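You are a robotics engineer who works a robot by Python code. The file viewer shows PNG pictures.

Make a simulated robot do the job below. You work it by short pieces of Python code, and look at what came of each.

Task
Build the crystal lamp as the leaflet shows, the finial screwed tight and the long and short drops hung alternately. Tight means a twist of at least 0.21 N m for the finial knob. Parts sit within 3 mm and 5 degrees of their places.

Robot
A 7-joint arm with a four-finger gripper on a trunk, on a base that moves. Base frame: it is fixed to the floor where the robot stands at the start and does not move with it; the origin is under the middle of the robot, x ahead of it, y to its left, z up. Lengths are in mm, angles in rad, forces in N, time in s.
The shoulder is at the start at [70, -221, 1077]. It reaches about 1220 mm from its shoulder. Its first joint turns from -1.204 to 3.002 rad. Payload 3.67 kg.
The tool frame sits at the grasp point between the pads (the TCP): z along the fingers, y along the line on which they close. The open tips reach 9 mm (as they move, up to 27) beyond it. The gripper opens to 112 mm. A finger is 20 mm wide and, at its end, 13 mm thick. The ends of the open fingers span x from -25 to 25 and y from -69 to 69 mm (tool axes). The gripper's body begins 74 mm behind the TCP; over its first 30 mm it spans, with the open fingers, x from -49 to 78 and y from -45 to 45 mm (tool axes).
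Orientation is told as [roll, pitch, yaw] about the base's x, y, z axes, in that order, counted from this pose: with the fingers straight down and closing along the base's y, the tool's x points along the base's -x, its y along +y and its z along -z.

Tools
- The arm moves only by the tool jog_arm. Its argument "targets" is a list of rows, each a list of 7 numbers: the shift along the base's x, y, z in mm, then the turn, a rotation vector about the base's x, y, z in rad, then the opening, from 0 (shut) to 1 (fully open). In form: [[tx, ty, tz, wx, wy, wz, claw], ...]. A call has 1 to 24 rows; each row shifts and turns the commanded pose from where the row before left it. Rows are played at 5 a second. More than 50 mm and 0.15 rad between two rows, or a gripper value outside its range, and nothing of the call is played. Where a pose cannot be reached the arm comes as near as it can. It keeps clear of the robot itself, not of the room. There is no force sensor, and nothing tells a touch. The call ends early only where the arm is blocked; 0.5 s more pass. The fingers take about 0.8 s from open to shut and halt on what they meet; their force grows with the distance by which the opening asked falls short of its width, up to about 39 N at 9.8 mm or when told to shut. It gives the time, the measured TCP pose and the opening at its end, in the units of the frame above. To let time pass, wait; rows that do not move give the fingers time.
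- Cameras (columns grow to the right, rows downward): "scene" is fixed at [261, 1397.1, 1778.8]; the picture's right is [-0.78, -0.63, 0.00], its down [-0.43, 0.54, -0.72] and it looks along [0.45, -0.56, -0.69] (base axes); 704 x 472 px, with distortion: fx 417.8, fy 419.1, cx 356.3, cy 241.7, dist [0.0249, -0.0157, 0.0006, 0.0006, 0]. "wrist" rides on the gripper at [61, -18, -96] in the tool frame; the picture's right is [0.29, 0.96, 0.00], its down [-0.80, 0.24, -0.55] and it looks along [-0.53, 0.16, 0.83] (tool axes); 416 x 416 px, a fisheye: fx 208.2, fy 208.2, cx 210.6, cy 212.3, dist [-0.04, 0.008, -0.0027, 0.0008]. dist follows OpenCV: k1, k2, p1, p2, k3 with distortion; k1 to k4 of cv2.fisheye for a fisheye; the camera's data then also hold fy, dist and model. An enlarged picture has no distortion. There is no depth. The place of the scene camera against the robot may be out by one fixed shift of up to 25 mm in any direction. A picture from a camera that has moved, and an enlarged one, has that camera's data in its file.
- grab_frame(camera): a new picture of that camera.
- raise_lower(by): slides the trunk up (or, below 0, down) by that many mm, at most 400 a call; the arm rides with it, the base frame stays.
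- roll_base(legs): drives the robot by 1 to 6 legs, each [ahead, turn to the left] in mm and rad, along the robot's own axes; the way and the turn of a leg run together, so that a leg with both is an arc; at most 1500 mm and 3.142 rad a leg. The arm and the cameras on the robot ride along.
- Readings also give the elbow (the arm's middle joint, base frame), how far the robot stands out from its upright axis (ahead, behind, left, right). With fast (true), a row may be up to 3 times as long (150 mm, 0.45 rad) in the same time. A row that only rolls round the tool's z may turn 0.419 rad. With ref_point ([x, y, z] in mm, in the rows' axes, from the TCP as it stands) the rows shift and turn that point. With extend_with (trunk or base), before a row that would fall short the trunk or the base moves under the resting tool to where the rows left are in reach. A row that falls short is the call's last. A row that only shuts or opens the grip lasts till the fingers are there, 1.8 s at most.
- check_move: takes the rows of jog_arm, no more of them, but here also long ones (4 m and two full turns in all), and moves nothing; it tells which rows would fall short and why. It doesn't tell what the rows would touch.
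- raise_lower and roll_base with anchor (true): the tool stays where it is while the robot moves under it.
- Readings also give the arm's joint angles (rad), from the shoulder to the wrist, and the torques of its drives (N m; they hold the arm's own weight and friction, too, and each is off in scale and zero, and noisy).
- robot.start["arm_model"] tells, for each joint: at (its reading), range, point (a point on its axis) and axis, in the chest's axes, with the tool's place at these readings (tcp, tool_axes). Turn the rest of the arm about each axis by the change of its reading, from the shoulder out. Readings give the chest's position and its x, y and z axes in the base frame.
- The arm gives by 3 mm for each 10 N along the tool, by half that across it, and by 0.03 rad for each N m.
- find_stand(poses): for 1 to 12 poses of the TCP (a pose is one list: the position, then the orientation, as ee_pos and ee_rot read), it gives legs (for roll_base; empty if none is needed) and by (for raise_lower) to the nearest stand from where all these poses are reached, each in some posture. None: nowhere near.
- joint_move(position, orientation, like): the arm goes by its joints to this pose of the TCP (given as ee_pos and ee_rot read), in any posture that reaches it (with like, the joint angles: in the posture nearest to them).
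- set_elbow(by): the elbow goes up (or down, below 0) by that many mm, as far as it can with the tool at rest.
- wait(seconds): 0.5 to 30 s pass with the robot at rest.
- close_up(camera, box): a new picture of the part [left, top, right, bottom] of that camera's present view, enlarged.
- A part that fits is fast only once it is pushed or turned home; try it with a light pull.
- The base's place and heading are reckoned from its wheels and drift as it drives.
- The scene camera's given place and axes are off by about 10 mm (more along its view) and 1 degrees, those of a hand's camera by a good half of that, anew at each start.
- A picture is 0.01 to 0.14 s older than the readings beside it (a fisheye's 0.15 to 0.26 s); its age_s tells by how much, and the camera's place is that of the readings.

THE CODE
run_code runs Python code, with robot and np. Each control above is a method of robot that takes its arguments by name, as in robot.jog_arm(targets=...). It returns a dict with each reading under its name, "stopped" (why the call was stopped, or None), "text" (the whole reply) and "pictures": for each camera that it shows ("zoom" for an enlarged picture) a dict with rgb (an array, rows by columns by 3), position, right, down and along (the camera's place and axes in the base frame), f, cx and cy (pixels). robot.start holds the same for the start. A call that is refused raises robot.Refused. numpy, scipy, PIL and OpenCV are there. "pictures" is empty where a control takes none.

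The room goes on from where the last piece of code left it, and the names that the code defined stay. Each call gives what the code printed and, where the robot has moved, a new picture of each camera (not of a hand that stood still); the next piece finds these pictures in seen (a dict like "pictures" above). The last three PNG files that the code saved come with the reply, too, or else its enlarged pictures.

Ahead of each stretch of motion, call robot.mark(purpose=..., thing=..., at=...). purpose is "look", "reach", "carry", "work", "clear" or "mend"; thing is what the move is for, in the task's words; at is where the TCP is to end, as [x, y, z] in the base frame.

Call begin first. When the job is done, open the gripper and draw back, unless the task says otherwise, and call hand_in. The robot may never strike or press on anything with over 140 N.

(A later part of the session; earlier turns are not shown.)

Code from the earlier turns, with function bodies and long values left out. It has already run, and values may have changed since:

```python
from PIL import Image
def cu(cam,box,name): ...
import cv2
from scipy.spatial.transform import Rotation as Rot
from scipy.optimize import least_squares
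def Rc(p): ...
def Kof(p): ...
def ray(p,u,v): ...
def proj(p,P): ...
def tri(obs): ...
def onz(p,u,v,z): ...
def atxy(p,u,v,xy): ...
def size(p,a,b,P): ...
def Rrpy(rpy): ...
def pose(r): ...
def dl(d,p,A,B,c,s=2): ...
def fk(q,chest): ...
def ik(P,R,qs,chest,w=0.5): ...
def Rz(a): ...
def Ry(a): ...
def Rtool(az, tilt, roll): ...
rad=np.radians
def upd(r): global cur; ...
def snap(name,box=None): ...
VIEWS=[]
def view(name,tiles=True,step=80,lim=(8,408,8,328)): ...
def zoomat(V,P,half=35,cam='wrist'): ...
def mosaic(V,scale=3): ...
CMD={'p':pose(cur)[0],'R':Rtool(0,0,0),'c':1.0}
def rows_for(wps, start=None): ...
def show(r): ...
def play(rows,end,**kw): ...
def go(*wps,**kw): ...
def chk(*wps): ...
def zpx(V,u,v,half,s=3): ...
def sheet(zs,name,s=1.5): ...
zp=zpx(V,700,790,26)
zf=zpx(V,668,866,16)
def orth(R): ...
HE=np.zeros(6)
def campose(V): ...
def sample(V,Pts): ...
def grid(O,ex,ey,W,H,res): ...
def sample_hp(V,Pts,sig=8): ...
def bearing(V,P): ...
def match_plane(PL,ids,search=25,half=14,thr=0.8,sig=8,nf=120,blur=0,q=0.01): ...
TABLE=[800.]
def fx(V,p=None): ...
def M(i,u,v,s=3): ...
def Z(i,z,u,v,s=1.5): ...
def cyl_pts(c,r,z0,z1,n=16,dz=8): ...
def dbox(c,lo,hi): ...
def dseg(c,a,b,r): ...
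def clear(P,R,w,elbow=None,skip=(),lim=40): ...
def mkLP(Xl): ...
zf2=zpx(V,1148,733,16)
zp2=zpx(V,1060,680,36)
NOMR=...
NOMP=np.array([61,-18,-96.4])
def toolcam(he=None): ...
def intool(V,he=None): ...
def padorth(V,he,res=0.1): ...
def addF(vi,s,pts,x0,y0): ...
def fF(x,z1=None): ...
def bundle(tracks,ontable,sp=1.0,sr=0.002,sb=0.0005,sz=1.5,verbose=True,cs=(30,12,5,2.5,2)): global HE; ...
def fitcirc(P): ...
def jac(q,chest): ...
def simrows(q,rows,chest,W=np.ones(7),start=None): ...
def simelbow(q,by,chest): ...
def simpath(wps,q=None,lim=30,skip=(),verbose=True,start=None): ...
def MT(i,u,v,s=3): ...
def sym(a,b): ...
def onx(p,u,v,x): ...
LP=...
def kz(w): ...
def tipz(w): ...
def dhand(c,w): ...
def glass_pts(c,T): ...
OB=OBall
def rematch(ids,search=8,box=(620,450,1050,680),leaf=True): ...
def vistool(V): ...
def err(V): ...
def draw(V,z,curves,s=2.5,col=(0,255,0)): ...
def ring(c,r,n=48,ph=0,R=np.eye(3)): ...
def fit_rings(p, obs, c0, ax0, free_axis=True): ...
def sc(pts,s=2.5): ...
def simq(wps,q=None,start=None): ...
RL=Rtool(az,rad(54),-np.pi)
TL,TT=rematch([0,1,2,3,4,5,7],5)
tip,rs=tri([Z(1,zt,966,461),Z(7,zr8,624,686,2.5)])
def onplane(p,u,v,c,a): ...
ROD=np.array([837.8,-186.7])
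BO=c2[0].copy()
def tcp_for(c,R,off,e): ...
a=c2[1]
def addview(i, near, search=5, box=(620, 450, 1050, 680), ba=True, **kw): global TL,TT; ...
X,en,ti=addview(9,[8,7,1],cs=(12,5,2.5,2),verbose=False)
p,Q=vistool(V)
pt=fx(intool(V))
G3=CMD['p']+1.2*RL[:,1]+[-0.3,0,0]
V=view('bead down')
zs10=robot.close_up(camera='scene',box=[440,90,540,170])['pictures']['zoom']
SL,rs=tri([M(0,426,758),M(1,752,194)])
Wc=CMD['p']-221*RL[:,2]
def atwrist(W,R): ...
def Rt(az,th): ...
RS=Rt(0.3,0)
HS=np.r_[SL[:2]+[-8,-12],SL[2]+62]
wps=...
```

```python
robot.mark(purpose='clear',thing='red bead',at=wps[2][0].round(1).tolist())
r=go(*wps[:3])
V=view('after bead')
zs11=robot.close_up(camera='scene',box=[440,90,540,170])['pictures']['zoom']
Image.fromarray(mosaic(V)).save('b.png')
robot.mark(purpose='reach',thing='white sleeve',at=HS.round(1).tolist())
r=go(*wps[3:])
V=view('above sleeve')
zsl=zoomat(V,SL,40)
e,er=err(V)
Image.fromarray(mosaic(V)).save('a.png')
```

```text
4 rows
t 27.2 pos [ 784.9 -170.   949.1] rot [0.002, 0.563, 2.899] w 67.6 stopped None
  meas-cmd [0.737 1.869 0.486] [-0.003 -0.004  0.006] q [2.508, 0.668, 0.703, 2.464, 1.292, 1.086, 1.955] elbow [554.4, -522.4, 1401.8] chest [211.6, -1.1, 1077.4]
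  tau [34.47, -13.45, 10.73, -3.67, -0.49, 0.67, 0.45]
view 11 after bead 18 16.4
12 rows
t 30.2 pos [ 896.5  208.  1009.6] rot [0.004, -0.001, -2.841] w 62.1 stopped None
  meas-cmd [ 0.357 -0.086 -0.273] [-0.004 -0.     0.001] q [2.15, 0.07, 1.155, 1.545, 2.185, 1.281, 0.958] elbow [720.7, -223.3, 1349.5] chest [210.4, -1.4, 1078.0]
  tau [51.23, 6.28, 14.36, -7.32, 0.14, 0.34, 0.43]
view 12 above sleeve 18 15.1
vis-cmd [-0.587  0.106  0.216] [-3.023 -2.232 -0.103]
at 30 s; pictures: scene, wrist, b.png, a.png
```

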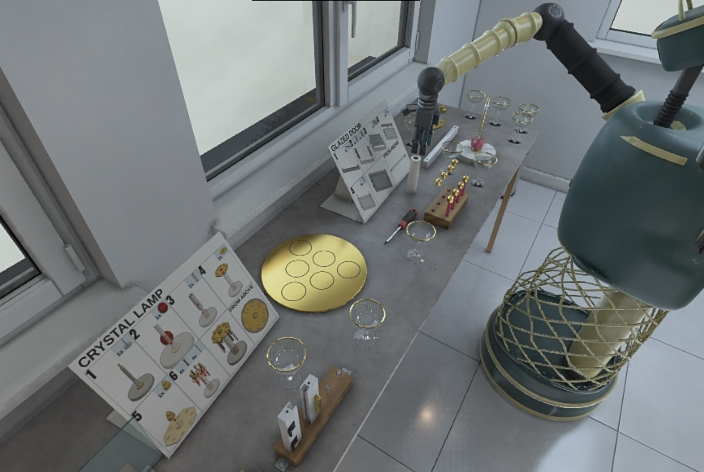

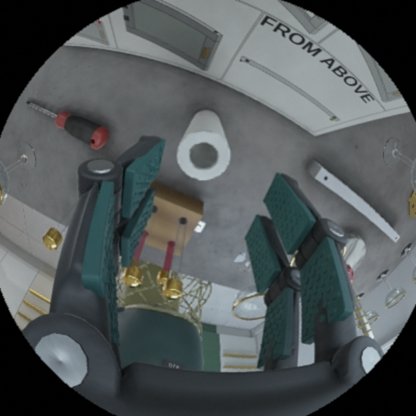

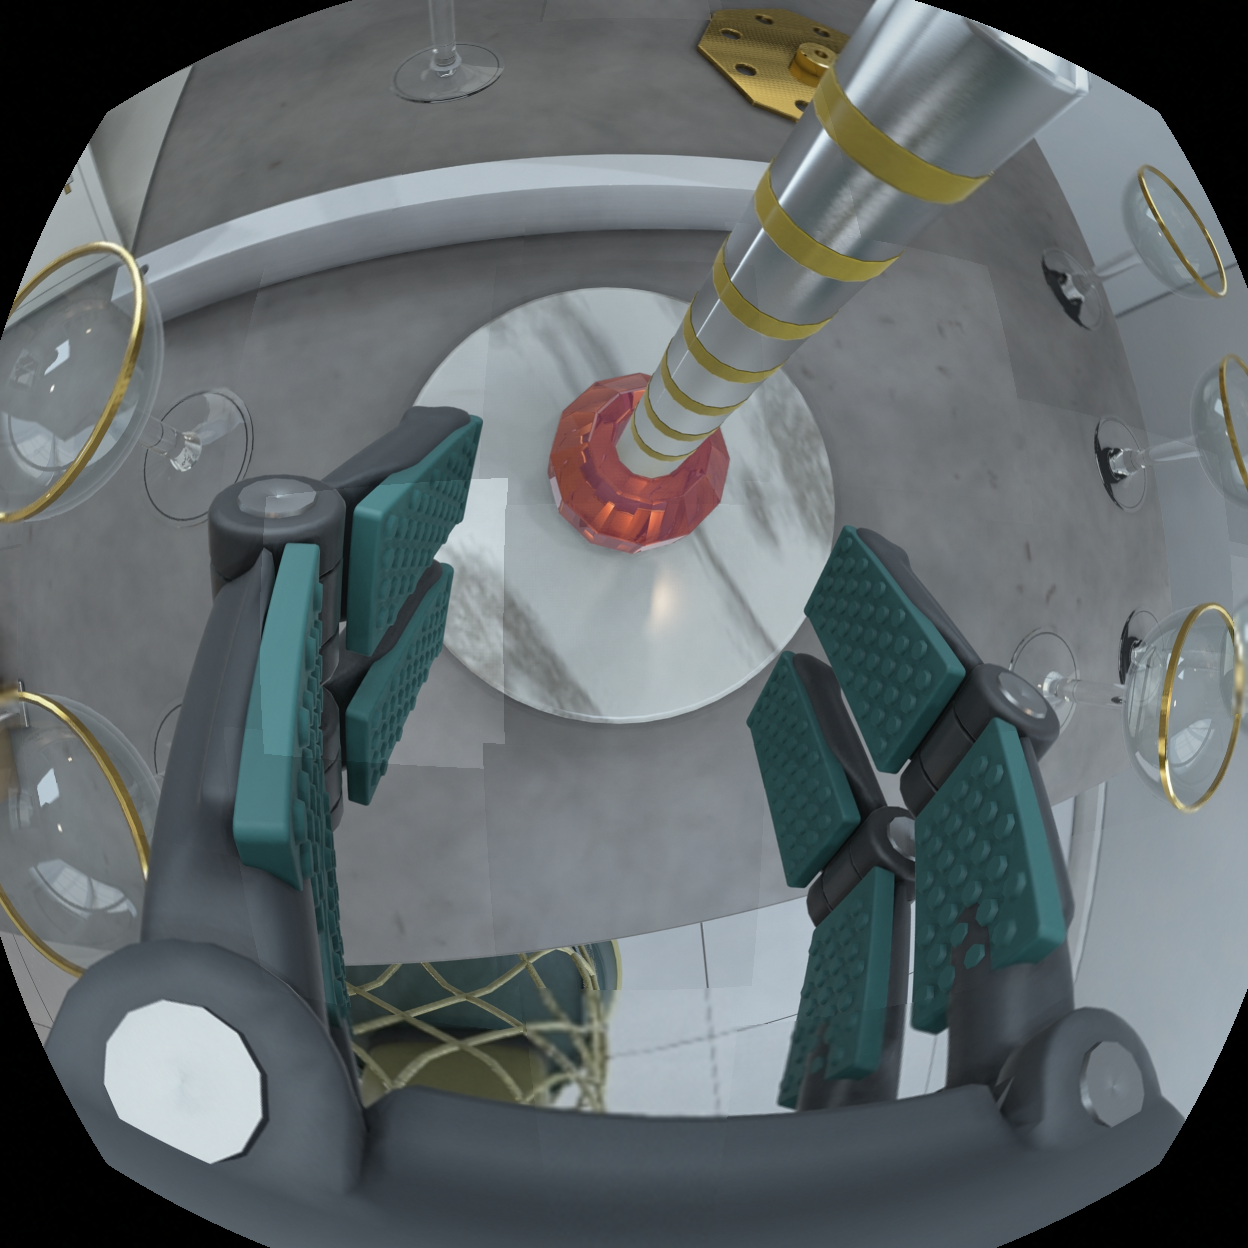

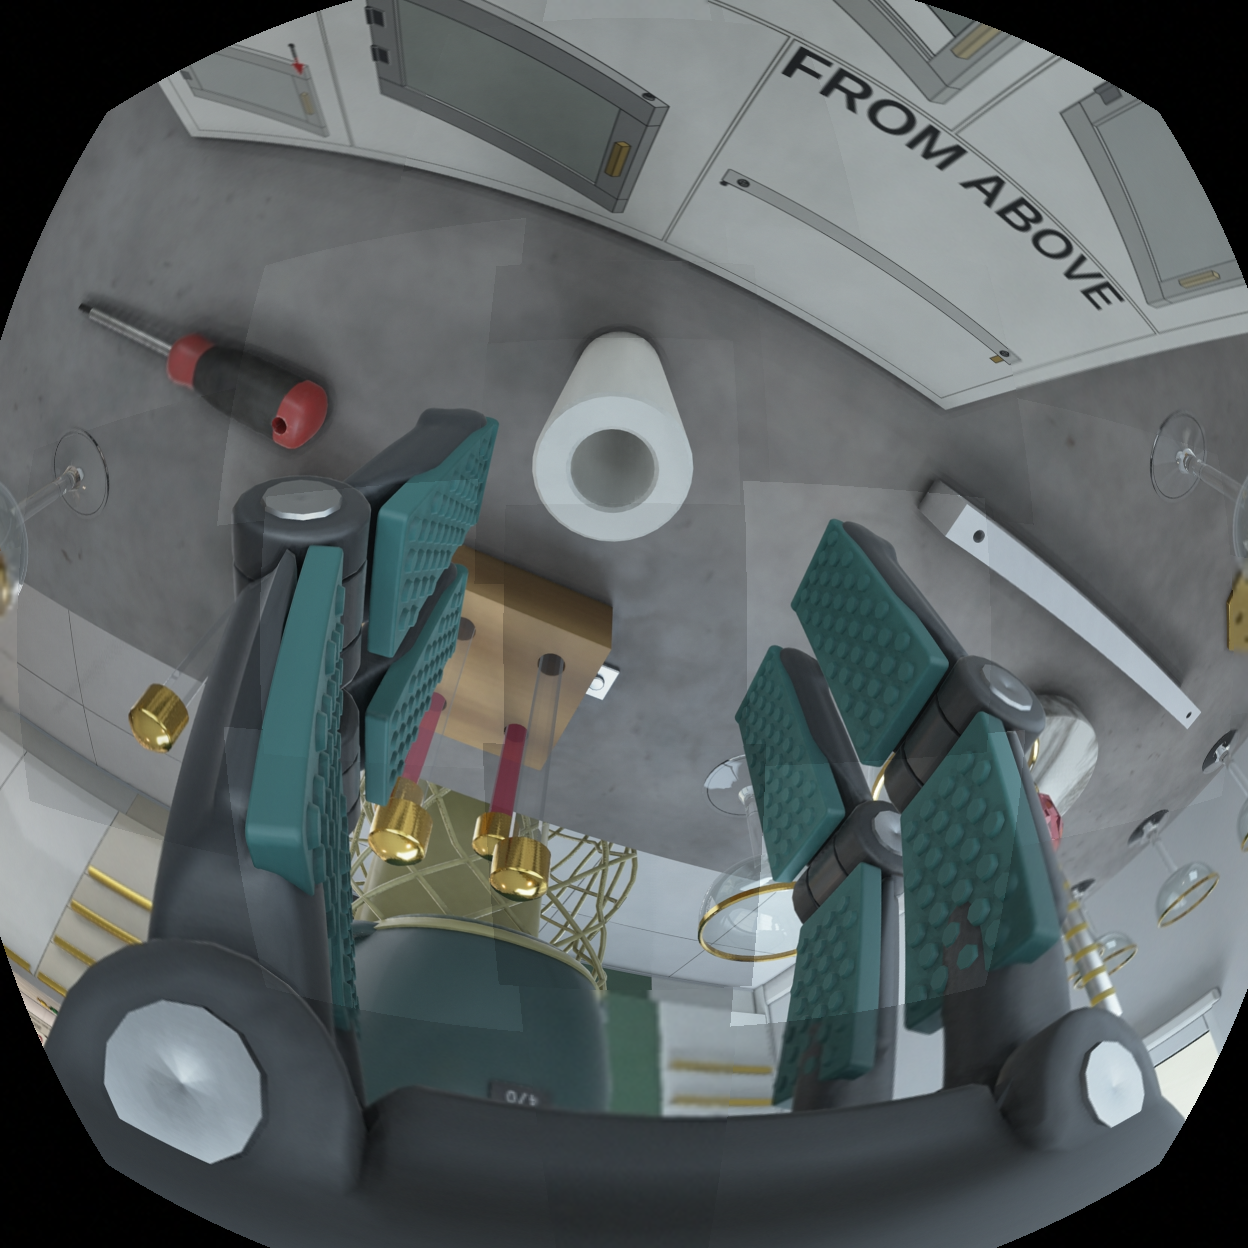

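```python
def locate(i,near,search=6,box=(620,450,1050,680),leaf=True,verbose=True):
    V=VIEWS[i]
    for it in range(2):
        TP=((box[0],box[1],TABLE[0]),(0,-1,0),(1,0,0),box[2],box[3],0.7); P=[];B=[]
        for PL,kw in [(TP,dict(half=18,thr=0.75,sig=8,nf=700,blur=1.3,q=1e-6))]+([(LP,dict(nf=100))] if leaf else []):
            tt,_=match_plane(PL,[i]+list(near),search=search if it==0 else 3,**kw); n=np.cross(PL[1],PL[2])
            for t in tt:
                if i not in t: continue
                ps=[]
                for k,b in t.items():
                    if k==i: continue
                    o,R=campose(VIEWS[k]);d=R@b;ps.append(o+d*((np.array(PL[0])-o)@n)/(d@n))
                P.append(np.median(ps,0));B.append(t[i])
        P=np.array(P);B=np.array(B)
        p,R=pose(V['r']); R0=orth(orth(Rc(V['w']))+R@NOMR); o0=(V['w']['position']+p+R@NOMP)/2+R0@HE[:3]; R0=R0@Rot.from_rotvec(HE[3:]).as_matrix()
        def ef(x):
            o=o0+x[:3];R=Rot.from_rotvec(x[3:]).as_matrix()@R0;c=(P-o)@R;d=np.linalg.norm(c,axis=1);return (c/d[:,None]-B)*d[:,None]
        x=np.zeros(6)
        for c in (3,1.5,0.8,0.4,0.3,0.3):
            en=np.linalg.norm(ef(x),axis=1);w=1/(1+(en/c)**2)
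            s=least_squares(lambda x:np.r_[(ef(x)*w[:,None]).ravel()/0.25,x[:3]/1.3,x[3:]/0.0025],x,x_scale=[1,1,1,.002,.002,.002]);x=s.x
        V['fit']=(o0+x[:3],Rot.from_rotvec(x[3:]).as_matrix()@R0)
    sd=np.sqrt(np.diag(np.linalg.inv(s.jac.T@s.jac)))
    if verbose: print('locate',i,'n',len(P),'inl',(en<0.5).sum(),'d',x[:3].round(2),(x[3:]*1000).round(1),'sd',sd[:3].round(2),(sd[3:]*1000).round(1))
LP=mkLP(X[:len(TL)][abs((X[:len(TL)]-LP[0])@np.cross(LP[1],LP[2]))<2.5])
locate(11,[7,8,1],leaf=False);locate(12,[0,1,2])
e,er=err(V)
Image.fromarray(draw(V,zsl,[ring([904.5,220.4,947.9],19.1),ring([904.5,220.4,947.9],10.4),ring([904.5,220.4,801],19.1)])).save('a.png')
```

```text
locate 11 n 76 inl 37 d [ 0.    0.13 -0.54] [ 0.  -7.2 -2.2] sd [0.25 0.34 0.23] [0.7 0.8 0.5]
locate 12 n 107 inl 81 d [ 0.7   2.67 -1.61] [-3.7  3.5 -0.7] sd [0.14 0.06 0.07] [0.2 0.5 0.1]
vis-cmd [ 0.281  2.41  -1.354] [-7.233  2.302 -0.415]
at 30 s; pictures: a.png
```

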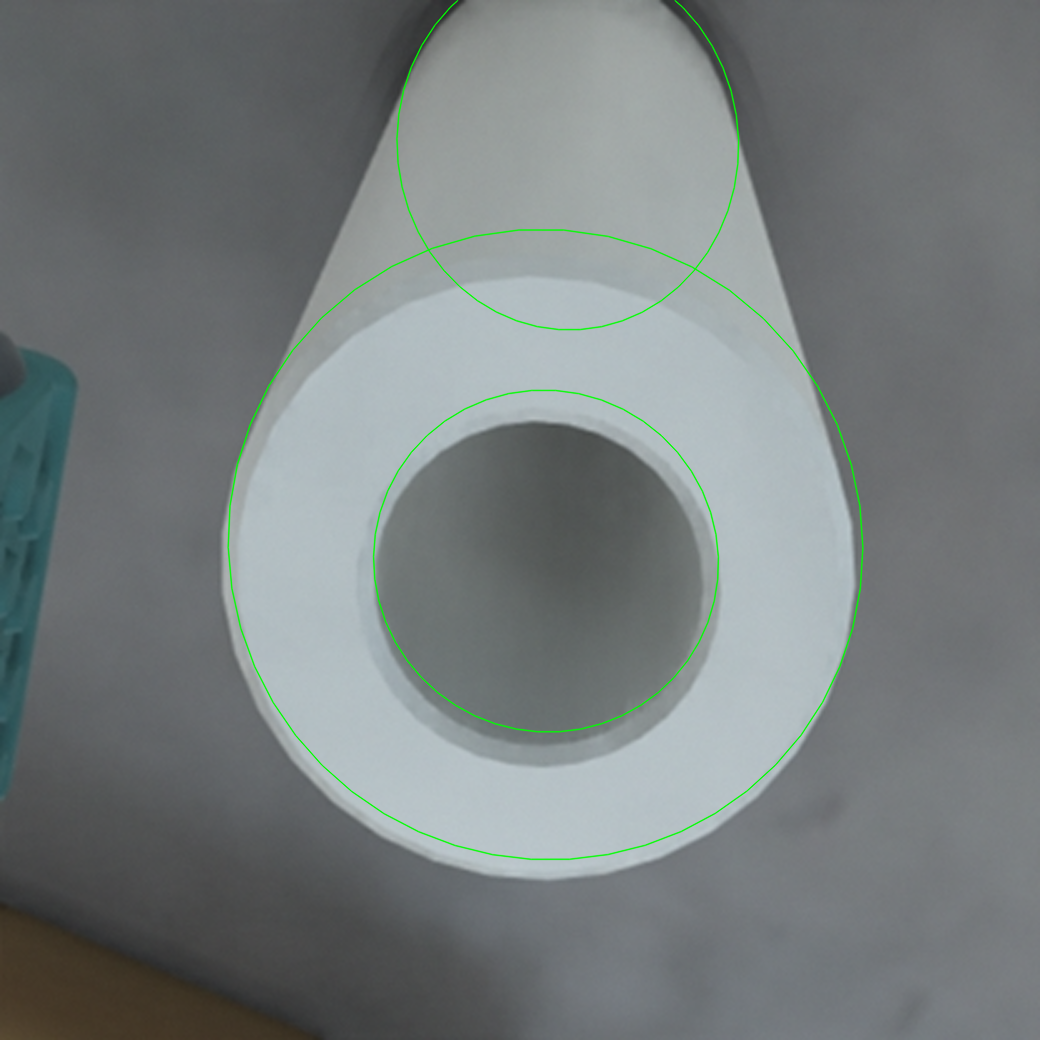

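```python
SL,rs=tri([M(0,426,758),M(1,752,194),Z(12,zsl,540,586,2.5)]);print(SL,rs)
SLv=onz(*Z(12,zsl,540,586,2.5),SL[2]);print(SLv)
G=SLv-[0,0,9]-e
robot.mark(purpose='reach',thing='white sleeve',at=G.round(1).tolist())
r=go((G+[0,0,42],RS,56/112,30),(G+[0,0,10],RS,None,16),(G,RS,None,10),(None,None,46/112),(None,None,39/112),(None,None,31/112))
V=view('sleeve gripped')
zsl2=zpx(V,640,640,85)
e,er=err(V)
Image.fromarray(draw(V,zsl2,[])).save('a.png')
```

```text
[903.656 220.095 948.457] [0.2, 0.3, 0.15]
[903.517 220.164 948.457]
7 rows
t 32.5 pos [905.4 218.8 940.5] rot [0.006, -0.001, -2.842] w 36.0 stopped None
  meas-cmd [ 2.165  1.046 -0.311] [-0.006 -0.001 -0.   ] q [2.079, 0.033, 1.108, 1.536, 2.133, 1.21, 0.977] elbow [746.7, -203.3, 1316.3] chest [210.6, -0.9, 1078.0]
  tau [52.89, 6.86, 14.38, -6.6, 0.13, 0.42, 0.44]
view 13 sleeve gripped 18 14.3
vis-cmd [1.61  2.008 0.159] [-3.826  0.65  -1.007]
at 33 s; pictures: scene, wrist, a.png
```

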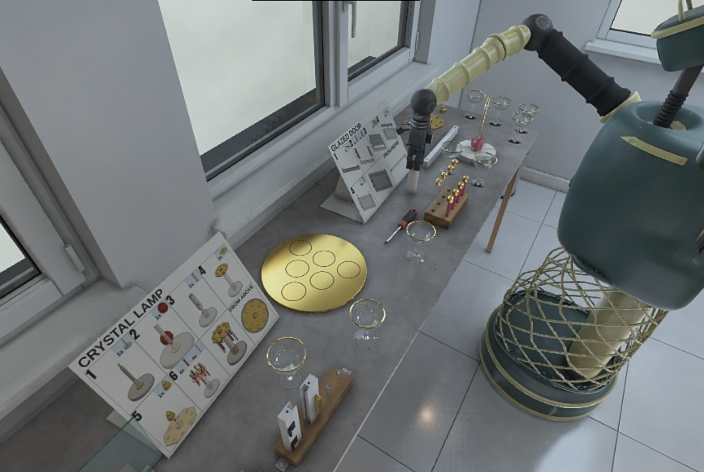

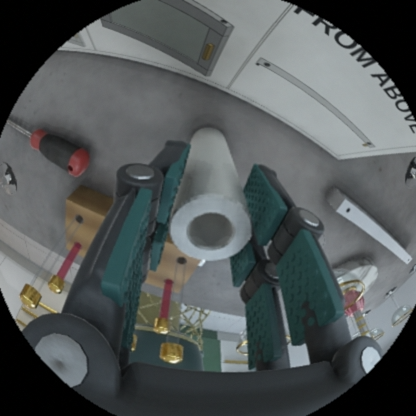

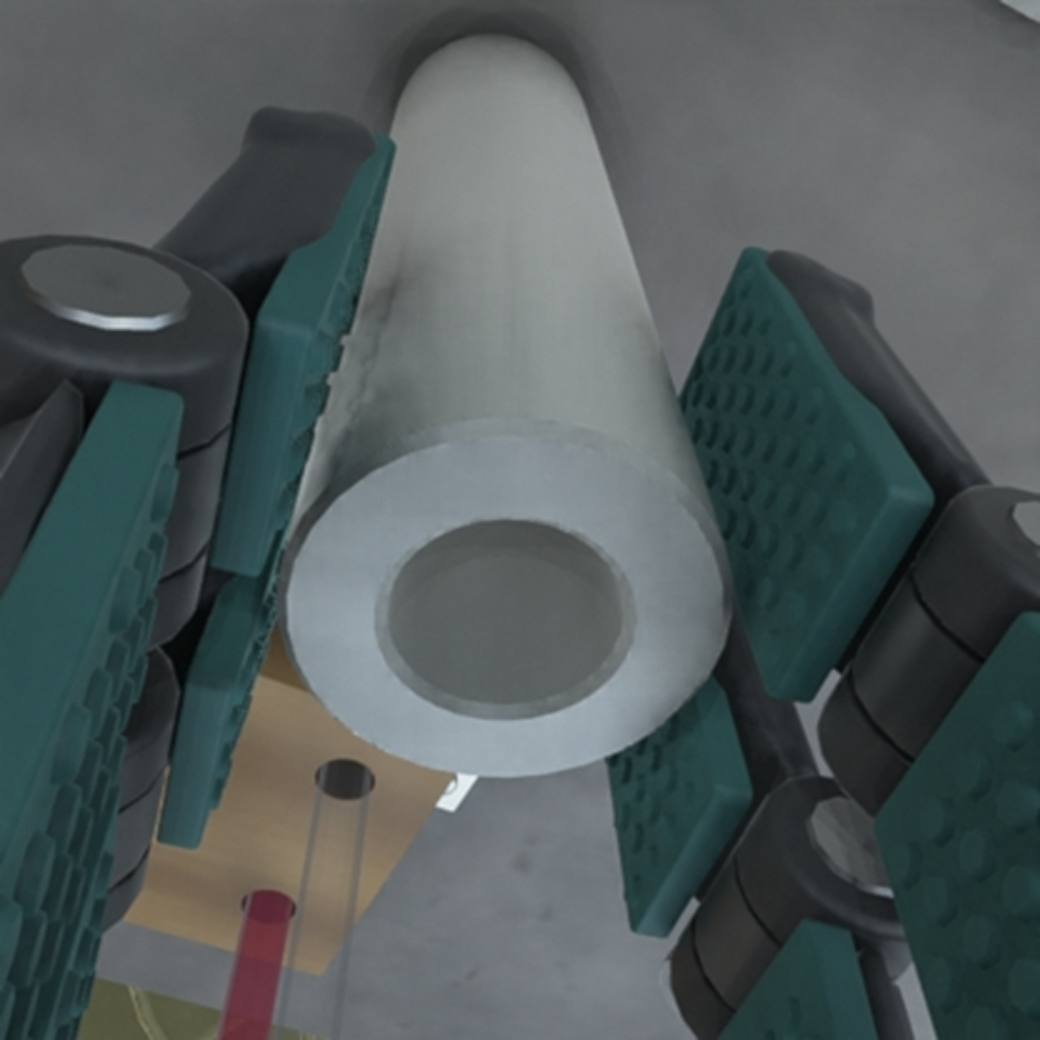

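```python
OB.pop('sleeve')
p=CMD['p'].copy(); RS2=Rt(-0.1,0)
H=np.array([ROD[0]+6,ROD[1]+42,1219])
wps=[(p+[0,0,15],RS,None,15),(p+[-2,-8,100],RS,None,45),([890,150,1130],Rt(.24,0),None),([868,20,1200],Rt(.08,0),None),(H+[3,25,0],RS2,None),(H,RS2,None,25)]
q,end=simpath(wps,lim=45);chk(*wps)
simpath([([*ROD,1215],RS2),([*ROD,1021],RS2)],q,start=end)
robot.mark(purpose='carry',thing='white sleeve',at=H.round(1).tolist())
r=go(*wps)
V=view('sleeve by rod')
zsl3=zpx(V,640,640,85); zsl4=zoomat(V,tip+[0,22,8],45)
e,er=err(V)
Image.fromarray(draw(V,zsl4,[])).save('b.png')
Image.fromarray(mosaic(V)).save('a.png')
```

```text
16 rows; end q [2.5  0.67 1.09 1.8  2.28 1.59 1.06] elbow [ 549. -520. 1411.] min margin [0.47 0.44 1.36 0.71 0.55 0.42 1.92] {}
16 rows every row is in reach
6 rows; end q [2.35 0.79 0.95 2.04 2.04 1.35 1.13] elbow [ 569. -571. 1336.] min margin [0.45 1.15 1.5  0.47 0.61 0.39 1.87] {('rod', 'finger'): (6.5, [838.0, -187.0, 1021.0])}
16 rows
t 36.2 pos [ 847.1 -144.  1218.8] rot [0.001, -0.001, 3.048] w 36.0 stopped None
  meas-cmd [ 3.3  0.7 -0.2] [-0.001  0.001  0.006] q [2.498, 0.672, 1.094, 1.805, 2.272, 1.59, 1.056] elbow [550.0, -521.9, 1409.3] chest [210.8, -1.5, 1078.5]
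  tau [40.44, -14.08, 14.38, -9.16, 0.31, 0.44, 0.41]
view 14 sleeve by rod 18 14.9
vis-cmd [ 3.571  0.894 -0.328] [-1.143  0.935  4.406]
at 36 s; pictures: scene, wrist, b.png, a.png
```

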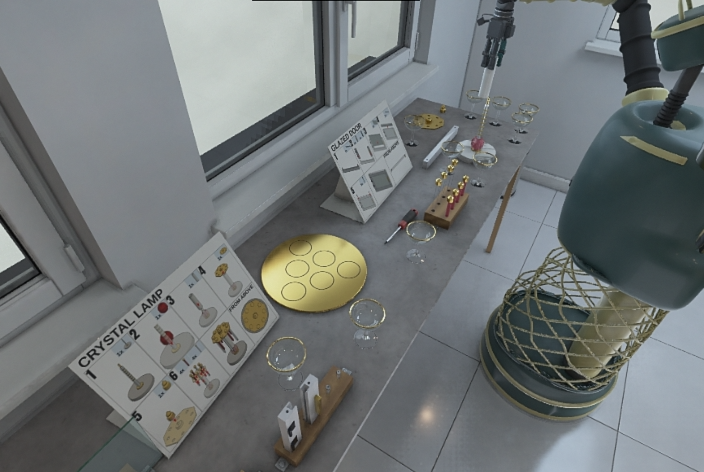

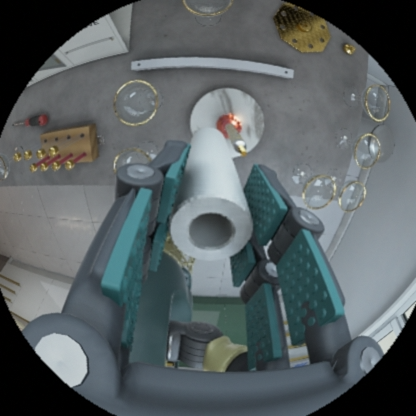

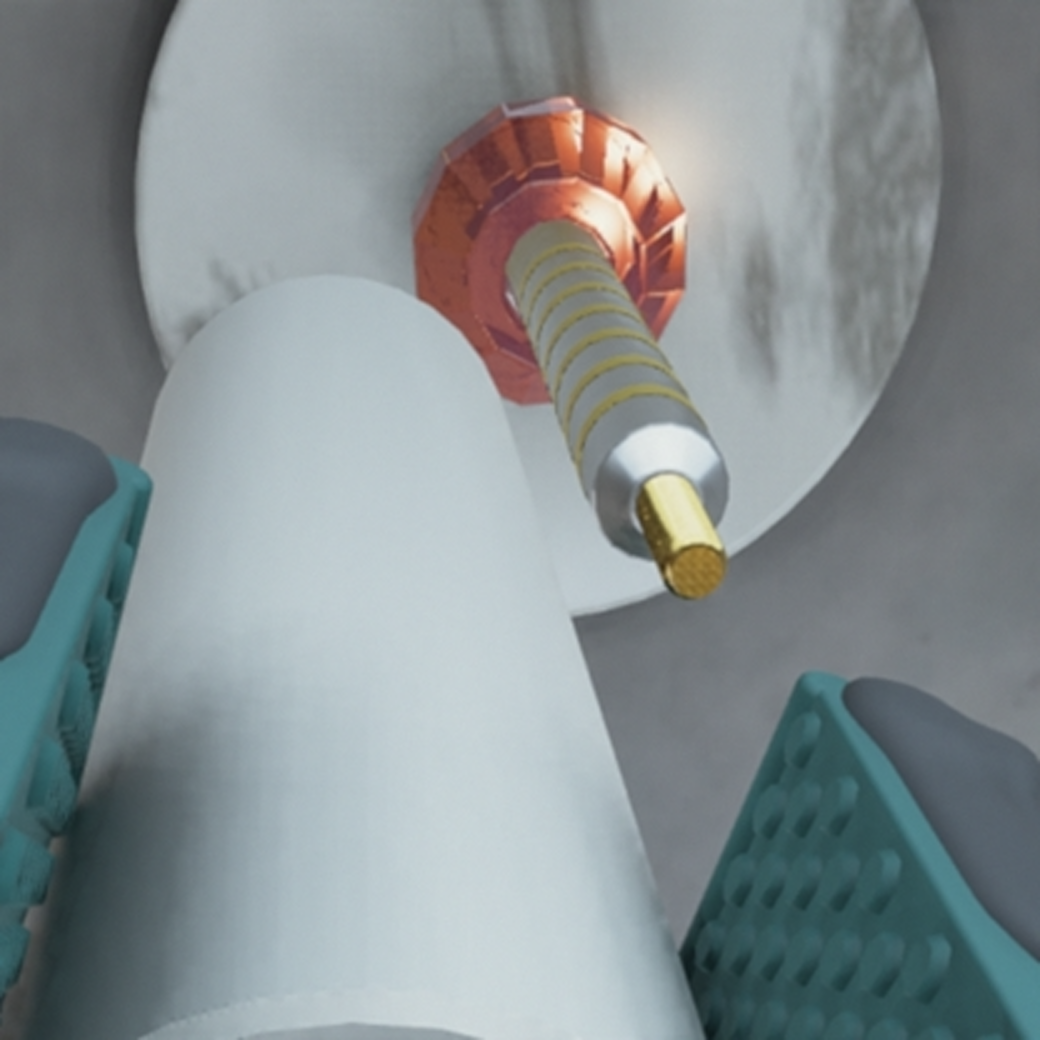

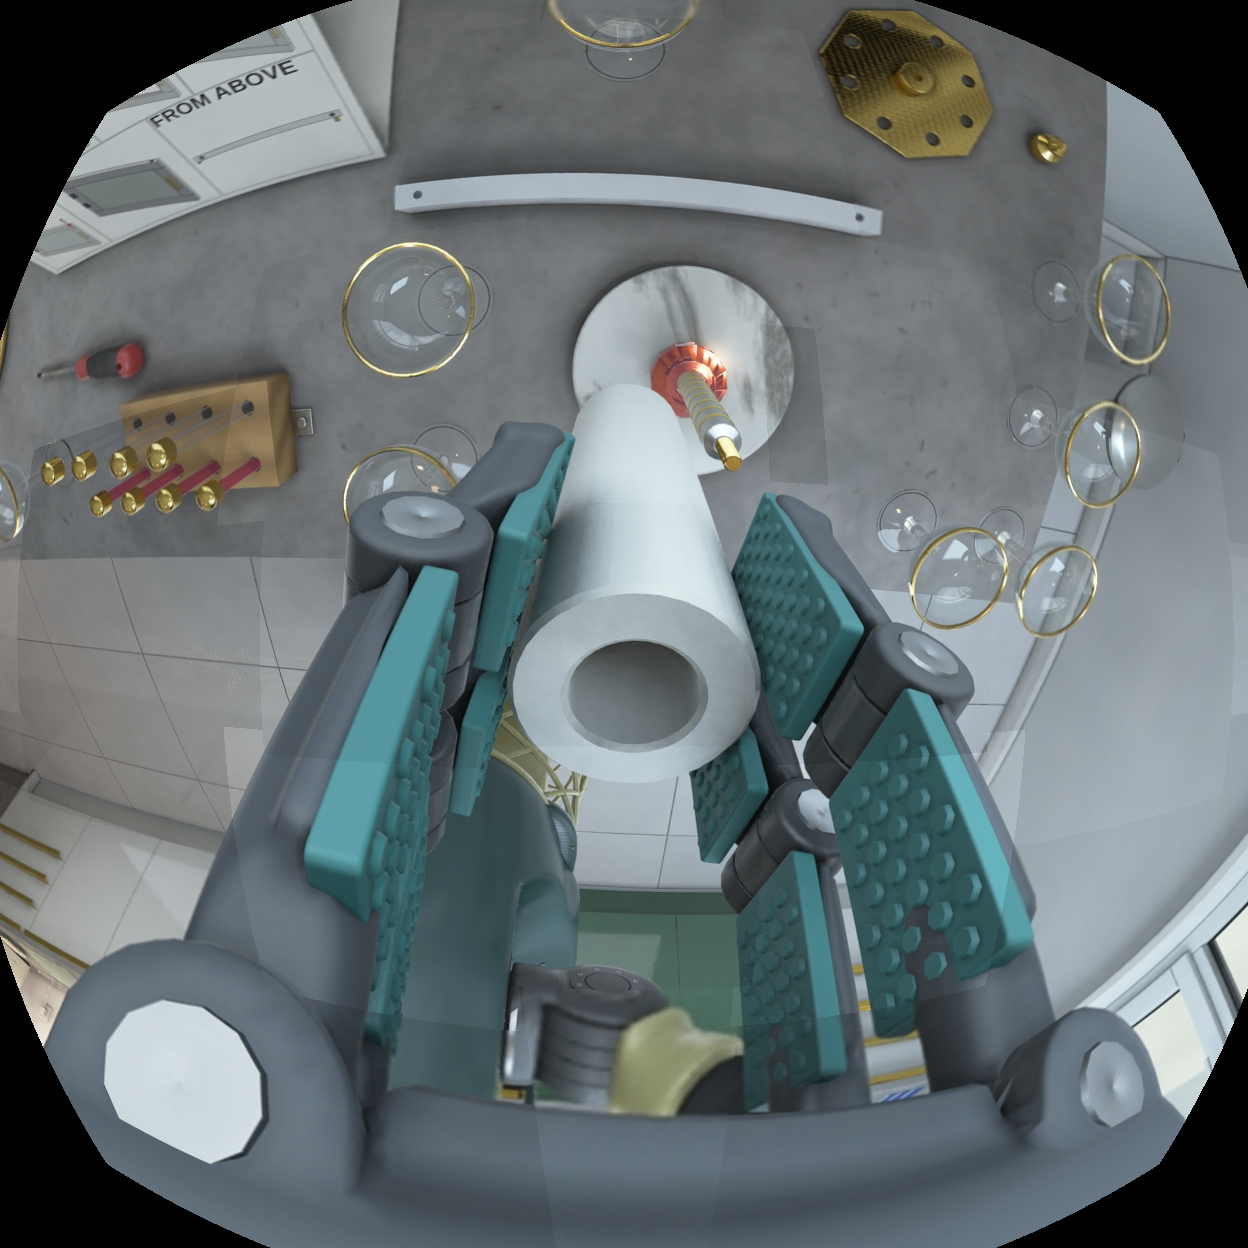

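```python
locate(14,[7,1,8,12])
e,er=err(V); p,Q=vistool(V)
print('tip',onz(*Z(14,zsl4,695,572,2.5),tip[2]),'cone',fitcirc([onz(*Z(14,zsl4,u,v,2.5),1029.6) for u,v in [(595,490),(603,528),(628,553),(668,423),(630,436),(606,460),(708,442),(728,485),(722,520)]])[:2])
pt=fx(intool(V))
print('top',fit_rings(pt,[(0,10.9,sc([(561,692),(637,639),(708,692),(634,750),(580,657),(688,657),(690,732),(580,732)],3))],[0,0,-8],[0,0,1],False))
pz=fx(intool(V),zsl4)
botpts=[(160,392),(185,342),(225,305),(275,281),(330,274),(385,283),(435,310),(475,352),(500,398)]
for z in (135,137,139): print(z,fitcirc([onz(pz,*q_,z) for q_ in sc(botpts)]))
for z in (-7,-8,-9): print(z,fitcirc([onz(pt,*q_,z) for q_ in sc([(561,692),(637,639),(708,692),(634,750)],3)])[:2])
```

```text
locate 14 n 172 inl 100 d [-0.39  1.5   0.69] [ 0.5 -0.9 -1. ] sd [0.26 0.2  0.09] [0.3 0.5 0.1]
vis-cmd [3.106 2.391 0.367] [-0.493  0.118  4.453]
tip [ 838.076 -185.731 1062.323] cone (array([ 838.185, -186.112]), np.float64(8.63202000642069))
top (array([-1.699,  0.95 , -8.745]), array([0., 0., 1.]), np.float64(0.14640833040349313))
135 (array([ 0.037, -1.726]), np.float64(18.57431841886199), array([-0.127,  0.125,  0.052,  0.015, -0.059,  0.   , -0.032, -0.062,  0.086]))
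137 (array([-0.468, -1.588]), np.float64(18.74597046111761), array([-0.128,  0.126,  0.053,  0.015, -0.06 ,  0.   , -0.032, -0.062,  0.087]))
139 (array([-0.972, -1.45 ]), np.float64(18.917622503373227), array([-0.13 ,  0.127,  0.053,  0.016, -0.061,  0.   , -0.033, -0.063,  0.088]))
-7 (array([-2.985,  1.34 ]), np.float64(11.129518061903577))
-8 (array([-2.211,  1.098]), np.float64(10.979964476500298))
-9 (array([-1.436,  0.856]), np.float64(10.830410891097014))
at 36 s; pictures: none, as the robot has not moved
```

```python
def edge_snap(z,pts2d,normals,w=5):
    g=cv2.GaussianBlur(z['rgb'].astype('f4'),(0,0),0.8); out=[];st=[]
    t=np.arange(-w,w+.01,.25)
    for q_,n in zip(pts2d,normals):
        xy=(q_+t[:,None]*n).astype('f4'); v=cv2.remap(g,xy[None,:,0],xy[None,:,1],cv2.INTER_CUBIC)[0]
        d=np.linalg.norm(v[4:]-v[:-4],axis=1); k=d.argmax(); out.append(q_+t[k+2]*n); st.append(d[k])
    return np.array(out),np.array(st)
zsl5=zpx(V,636,688,48)
Image.fromarray(draw(intool(V),zsl5,[ring([-0.5,0.4,-9.5],19.1),ring([-0.5,0.4,-10.5],18.1),ring([-0.5,0.4,-10.5],10.9)])).save('a.png')
```

```text
at 36 s; pictures: a.png
```

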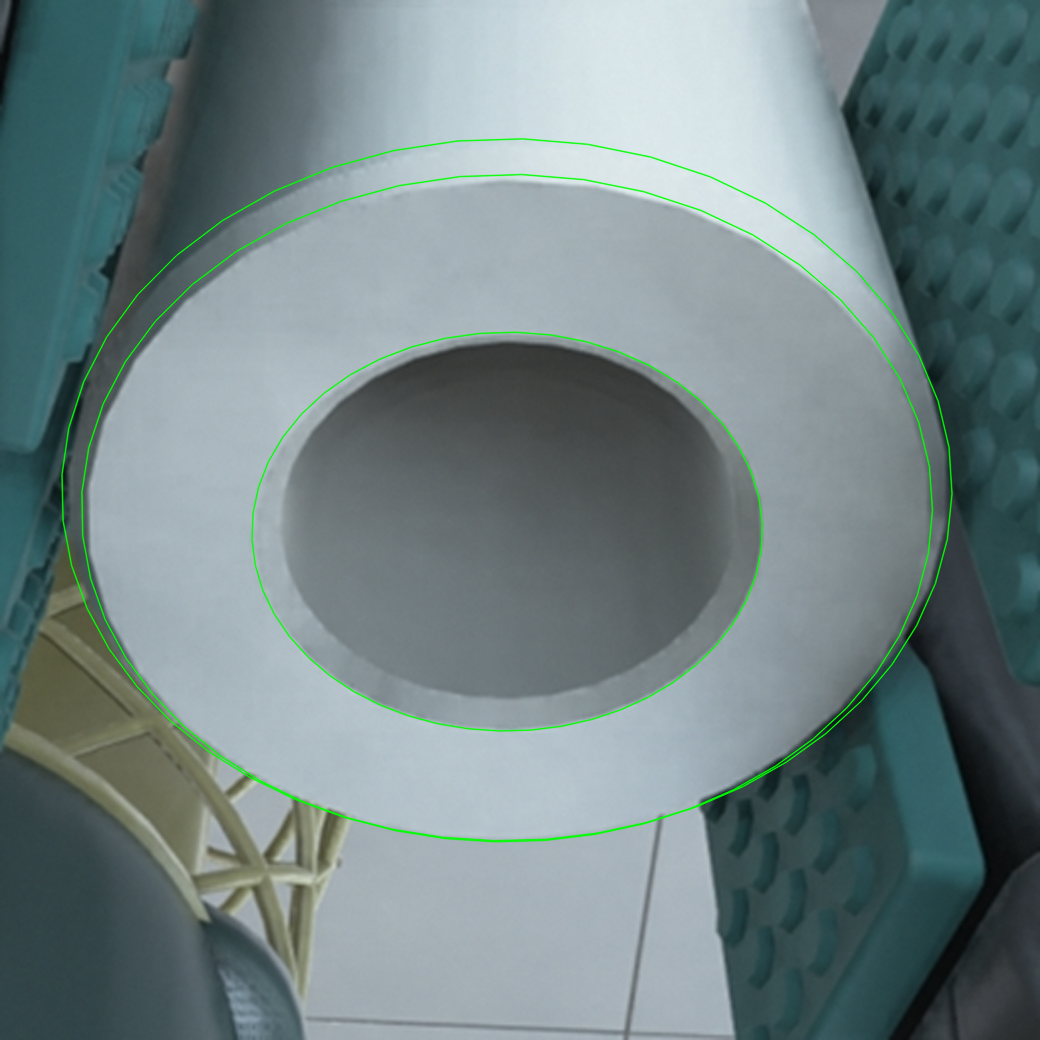

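```python
ROD=np.array([838.1,-185.9])
ST=np.array([-0.8,0.5,-10.]);SB=np.array([-0.5,-1.6,137.])
def upright(Q,axis_tool):
    a=Q@axis_tool;a/=np.linalg.norm(a); return Rot.align_vectors([[0,0,np.sign(a[2])]],[a])[0].as_matrix()
dR=upright(Q,SB-ST); print(Rot.from_matrix(dR).as_rotvec()*1000)
RS3=dR@CMD['R']; Q3=dR@Q
G=np.r_[ROD,1042]-Q3@SB-e*[0.8,0.6,1]
robot.mark(purpose='carry',thing='white sleeve',at=G.round(1).tolist())
r=go((G+[0.5,4,39],RS3,None,20),(G+[0,0,30],RS3,None,20),(G,RS3,None,10))
V=view('sleeve on tip')
locate(len(VIEWS)-1,[14,7,1,8])
e,er=err(V); p,Q=vistool(V); print('bottom',p+Q@SB,'top',p+Q@ST)
zs_=robot.close_up(camera='scene',box=[450,60,530,130])['pictures']['zoom']
Image.fromarray(zs_['rgb']).save('b.png')
```

```text
[-13.532   3.277   0.   ]
6 rows
t 37.8 pos [ 838.7 -185.9 1179.7] rot [0.015, -0.003, 3.041] w 36.0 stopped None
  meas-cmd [2.275 1.154 1.06 ] [-0.001  0.001 -0.001] q [2.499, 0.756, 1.044, 1.888, 2.218, 1.569, 1.049] elbow [530.9, -553.3, 1382.8] chest [210.7, -1.3, 1078.5]
  tau [40.03, -15.83, 15.13, -8.38, 0.28, 0.47, 0.43]
view 15 sleeve on tip 18 12.9
locate 15 n 339 inl 177 d [-1.47 -0.87  0.11] [-0.1 -1.  -1.7] sd [0.21 0.14 0.06] [0.2 0.4 0.1]
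vis-cmd [0.43  0.285 1.227] [-2.068  0.473 -1.438]
bottom [ 836.003 -187.263 1042.861] top [ 836.046 -187.029 1189.876]
at 38 s; pictures: scene, wrist, b.png
```

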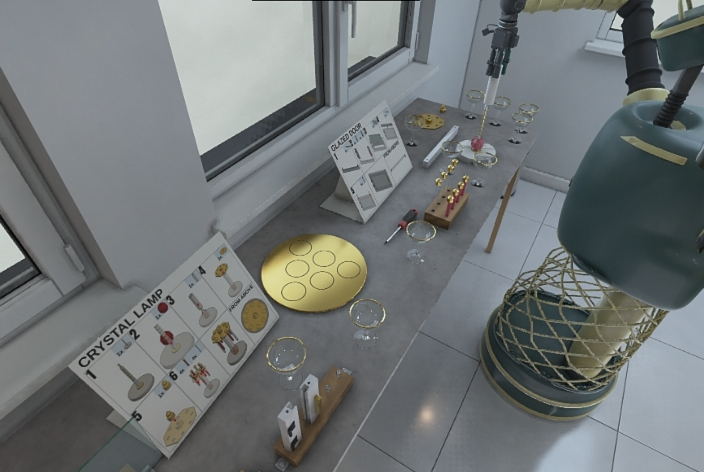

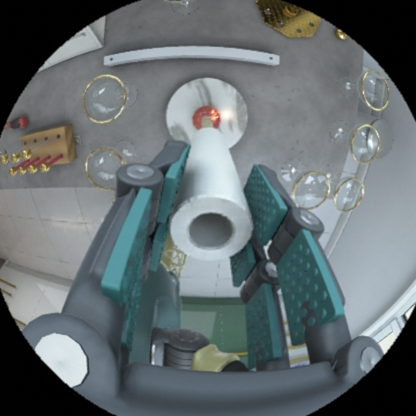

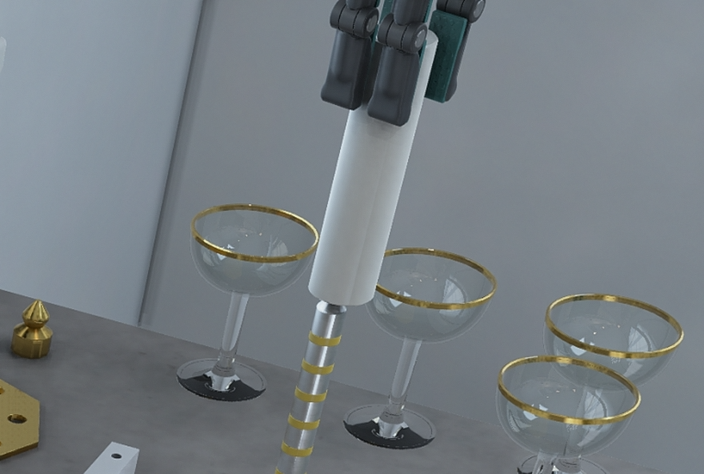

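```python
G2=CMD['p']+[2.0,1.3,0]
robot.mark(purpose='carry',thing='white sleeve',at=(G2-[0,0,159]).round(1).tolist())
r=go((G2-[0,0,4],None,None,10),(G2-[0,0,24],None,None,7),(G2-[0,0,60],None,None,12),(G2-[0,0,140],None,None,20),(G2-[0,0,159],None,None,7))
V=view('sleeve down')
locate(len(VIEWS)-1,[15,11,7,8],leaf=False)
e,er=err(V); p,Q=vistool(V); print('bottom',p+Q@SB,'top',p+Q@ST)
zsl6=zpx(V,636,688,60)
Image.fromarray(draw(intool(V),zsl6,[ring(ST,18.0),ring(ST,10.9)])).save('a.png')
zs_=robot.close_up(camera='scene',box=[440,85,540,165])['pictures']['zoom']
Image.fromarray(zs_['rgb']).save('b.png')
```

```text
14 rows
t 40.9 pos [ 839.5 -185.7 1024.8] rot [0.019, 0.001, 3.04] w 36.0 stopped None
  meas-cmd [1.075 0.054 5.16 ] [-0.005 -0.002 -0.002] q [2.367, 0.782, 0.946, 2.04, 2.044, 1.354, 1.129] elbow [570.8, -565.6, 1342.0] chest [209.4, -1.2, 1076.4]
  tau [33.83, -16.29, 11.79, -2.88, 0.61, -0.42, 0.38]
view 16 sleeve down 18 12.9
locate 16 n 180 inl 108 d [ 0.16 -0.01 -0.55] [ 3.2  2.1 -0.5] sd [0.19 0.15 0.06] [0.3 0.6 0.1]
vis-cmd [0.646 0.725 4.578] [-1.956  0.463 -1.097]
bottom [ 838.22  -185.508  887.211] top [ 838.262 -185.291 1034.226]
at 41 s; pictures: scene, wrist, a.png, b.png
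```

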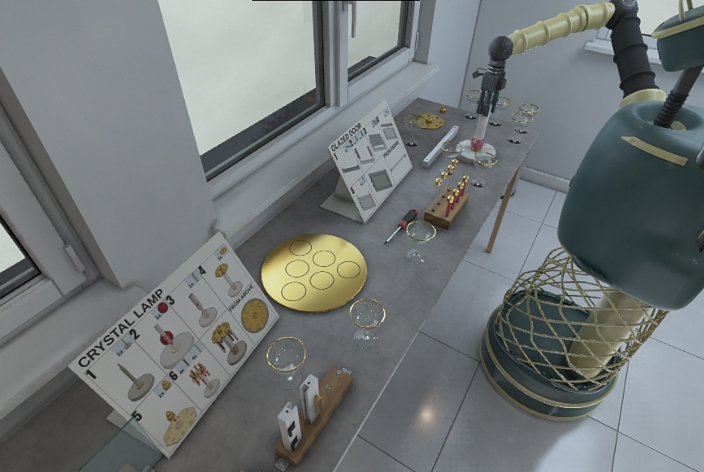

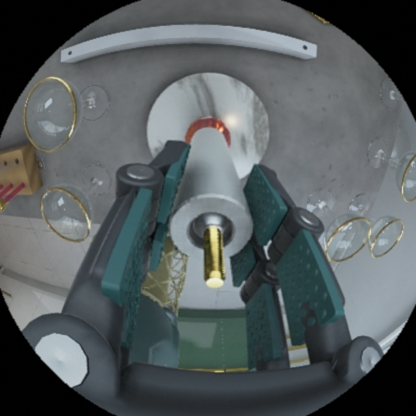

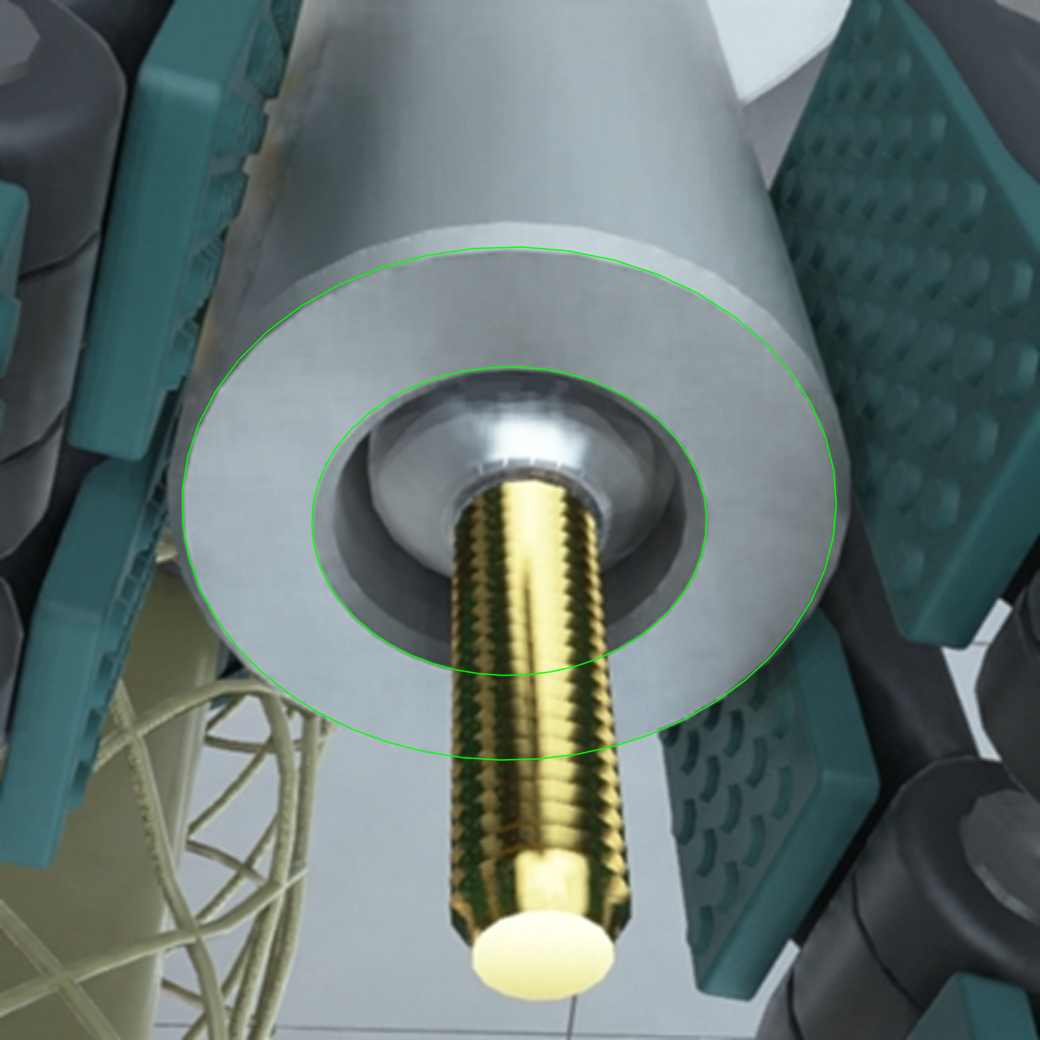

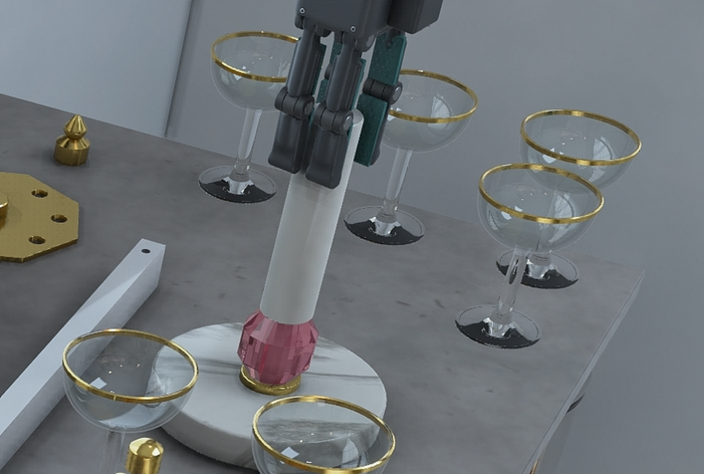

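```python
print('sill corner',tri([M(7,970,332),M(9,1016,233)]))
hub,rs=tri([Z(1,zp,328,957),Z(2,zp2,257,922),M(7,651,472),M(9,712,310),M(14,916,77)]);print('hub top',hub,rs)
fin,rs=tri([Z(1,zf,958,1003),Z(2,zf2,1031,295),M(7,809,470),M(9,883,327)]);print('finial tip',fin,rs)
print('hole',tri([M(7,580,461),M(9,630,297),M(14,853,41)]),tri([M(7,686,535),M(9,756,377),M(14,932,139)]))
print('back corner',onz(*M(7,803,359),801))
for k,o in {'g1':[M(14,1055,291),M(9,957,504)],'g2':[M(14,1032,417),M(9,1013,665)],'g4':[M(14,906,521),M(11,1043,686)],'g1rim':[M(14,1134,309),M(9,1054,425),M(7,945,583)],'g6':[M(14,445,458),M(12,735,785)]}.items(): print(k,*tri(o))
print(onz(*M(14,1000,535),801))
```

```text
sill corner (array([1395.941, -731.385,  881.494]), [3.15, 3.15])
hub top [1154.327 -312.997  815.724] [1.04, 1.06, 1.33, 2.46, 1.1]
finial tip [1155.762 -449.756  839.317] [1.16, 1.43, 2.49, 3.98]
hole (array([1174.628, -258.94 ,  797.097]), [0.4, 0.67, 0.8]) (array([1107.534, -344.451,  796.46 ]), [0.87, 0.28, 0.65])
back corner [1344.642 -511.318  801.   ]
g1 [1025.607 -507.311  790.948] [0.42, 0.42]
g2 [ 896.057 -523.926  791.353] [1.29, 1.29]
g4 [ 755.702 -419.806  803.843] [0.29, 0.29]
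g1rim [1026.324 -509.197  904.452] [1.07, 1.29, 0.62]
g6 [720.816  -1.144 791.92 ] [4.33, 4.33]
[ 770.215 -533.655  801.   ]
at 41 s; pictures: none, as the robot has not moved
```

```python
OB['sleeve']=cyl_pts(ROD,19,883,1033)
OB.update({k:glass_pts(c,800) for k,c in {'g4':(755,-421),'g1':(1023,-504),'g2':(893,-520),'g3':(770,-533)}.items()})
p=CMD['p'].copy(); RP=Rt(-0.35,0); HP_=np.array([1150,-311,900.])
w1=[(p+[0,0,3],None,52/112),(None,None,53/112),(p+[0,0,45],None,None,42),(p+[6,-2,90],None,None,46)]
w2=[([900,-207,1112],Rt(-.15,0),None),([1020,-262,1050],Rt(-.25,0),None),([1115,-298,965],Rt(-.33,0),None),(HP_,RP,50/112,30)]
q,end=simpath(w1+w2,lim=45);chk(*(w1+w2))
simpath([([1154,-313,830],RP)],q,start=end,lim=80)
```

```text
16 rows; end q [1.96 0.56 0.91 1.16 2.06 1.32 0.78] elbow [ 709. -475. 1229.] min margin [0.52 0.96 1.56 0.48 0.71 0.52 1.87] {('rod', 'finger'): (15.9, [838.0, -186.0, 1023.0]), ('sleeve', 'finger'): (6.8, [838.0, -186.0, 1023.0])}
16 rows every row is in reach
2 rows; end q [1.88 0.55 0.9  1.15 2.04 1.24 0.78] elbow [ 722. -472. 1195.] min margin [1.05 0.95 1.66 1.11 0.82 0.73 2.22] {}
at 41 s; pictures: scene, wrist
```

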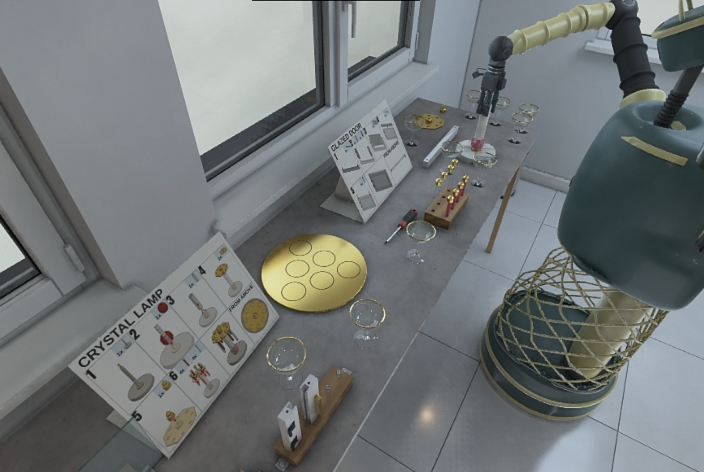

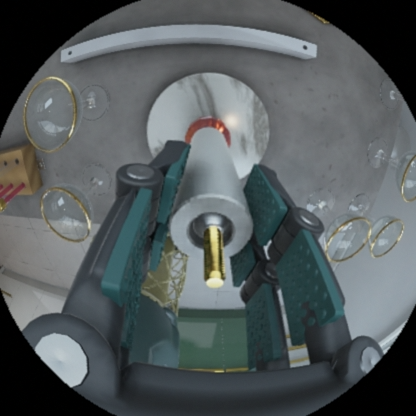

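```python
w1=[(p+[0,0,3],None,None),(None,None,53/112),(p+[0,0,45],None,None,42),(p+[6,-2,90],None,None,46)]
w2[-1]=(HP_,RP,None,30)
robot.mark(purpose='clear',thing='white sleeve',at=w1[-1][0].round(1).tolist())
r=go(*w1)
V=view('after sleeve'); iA=len(VIEWS)-1
zA=zoomat(V,[*ROD,1048],45)
robot.mark(purpose='reach',thing='brass plate',at=HP_.tolist())
r=go(*w2)
V=view('above plate'); iP=len(VIEWS)-1
zP=zoomat(V,[1154,-313,810],35)
Image.fromarray(draw(VIEWS[iA],zA,[])).save('b.png')
Image.fromarray(mosaic(V)).save('a.png')
```

```text
4 rows
t 42.5 pos [ 844.8 -187.4 1109.4] rot [0.017, 0.0, 3.04] w 53.1 stopped None
  meas-cmd [ 0.375  0.354 -0.24 ] [-0.003 -0.002 -0.002] q [2.435, 0.771, 1.005, 1.957, 2.142, 1.475, 1.079] elbow [548.2, -563.8, 1364.6] chest [209.9, -1.0, 1077.9]
  tau [39.28, -16.61, 14.53, -6.85, 0.12, 0.46, 0.5]
view 17 after sleeve 18 13.1
12 rows
t 45.4 pos [1150.  -309.   901.7] rot [0.001, -0.001, 2.796] w 53.1 stopped None
  meas-cmd [0.  2.  1.7] [-0.001  0.001  0.004] q [1.957, 0.56, 0.908, 1.161, 2.061, 1.319, 0.773] elbow [713.3, -474.4, 1228.0] chest [210.6, -1.3, 1076.4]
  tau [59.53, -8.8, 13.65, -5.65, 0.16, 0.36, 0.44]
view 18 above plate 18 11.8
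at 45 s; pictures: scene, wrist, b.png, a.png
```

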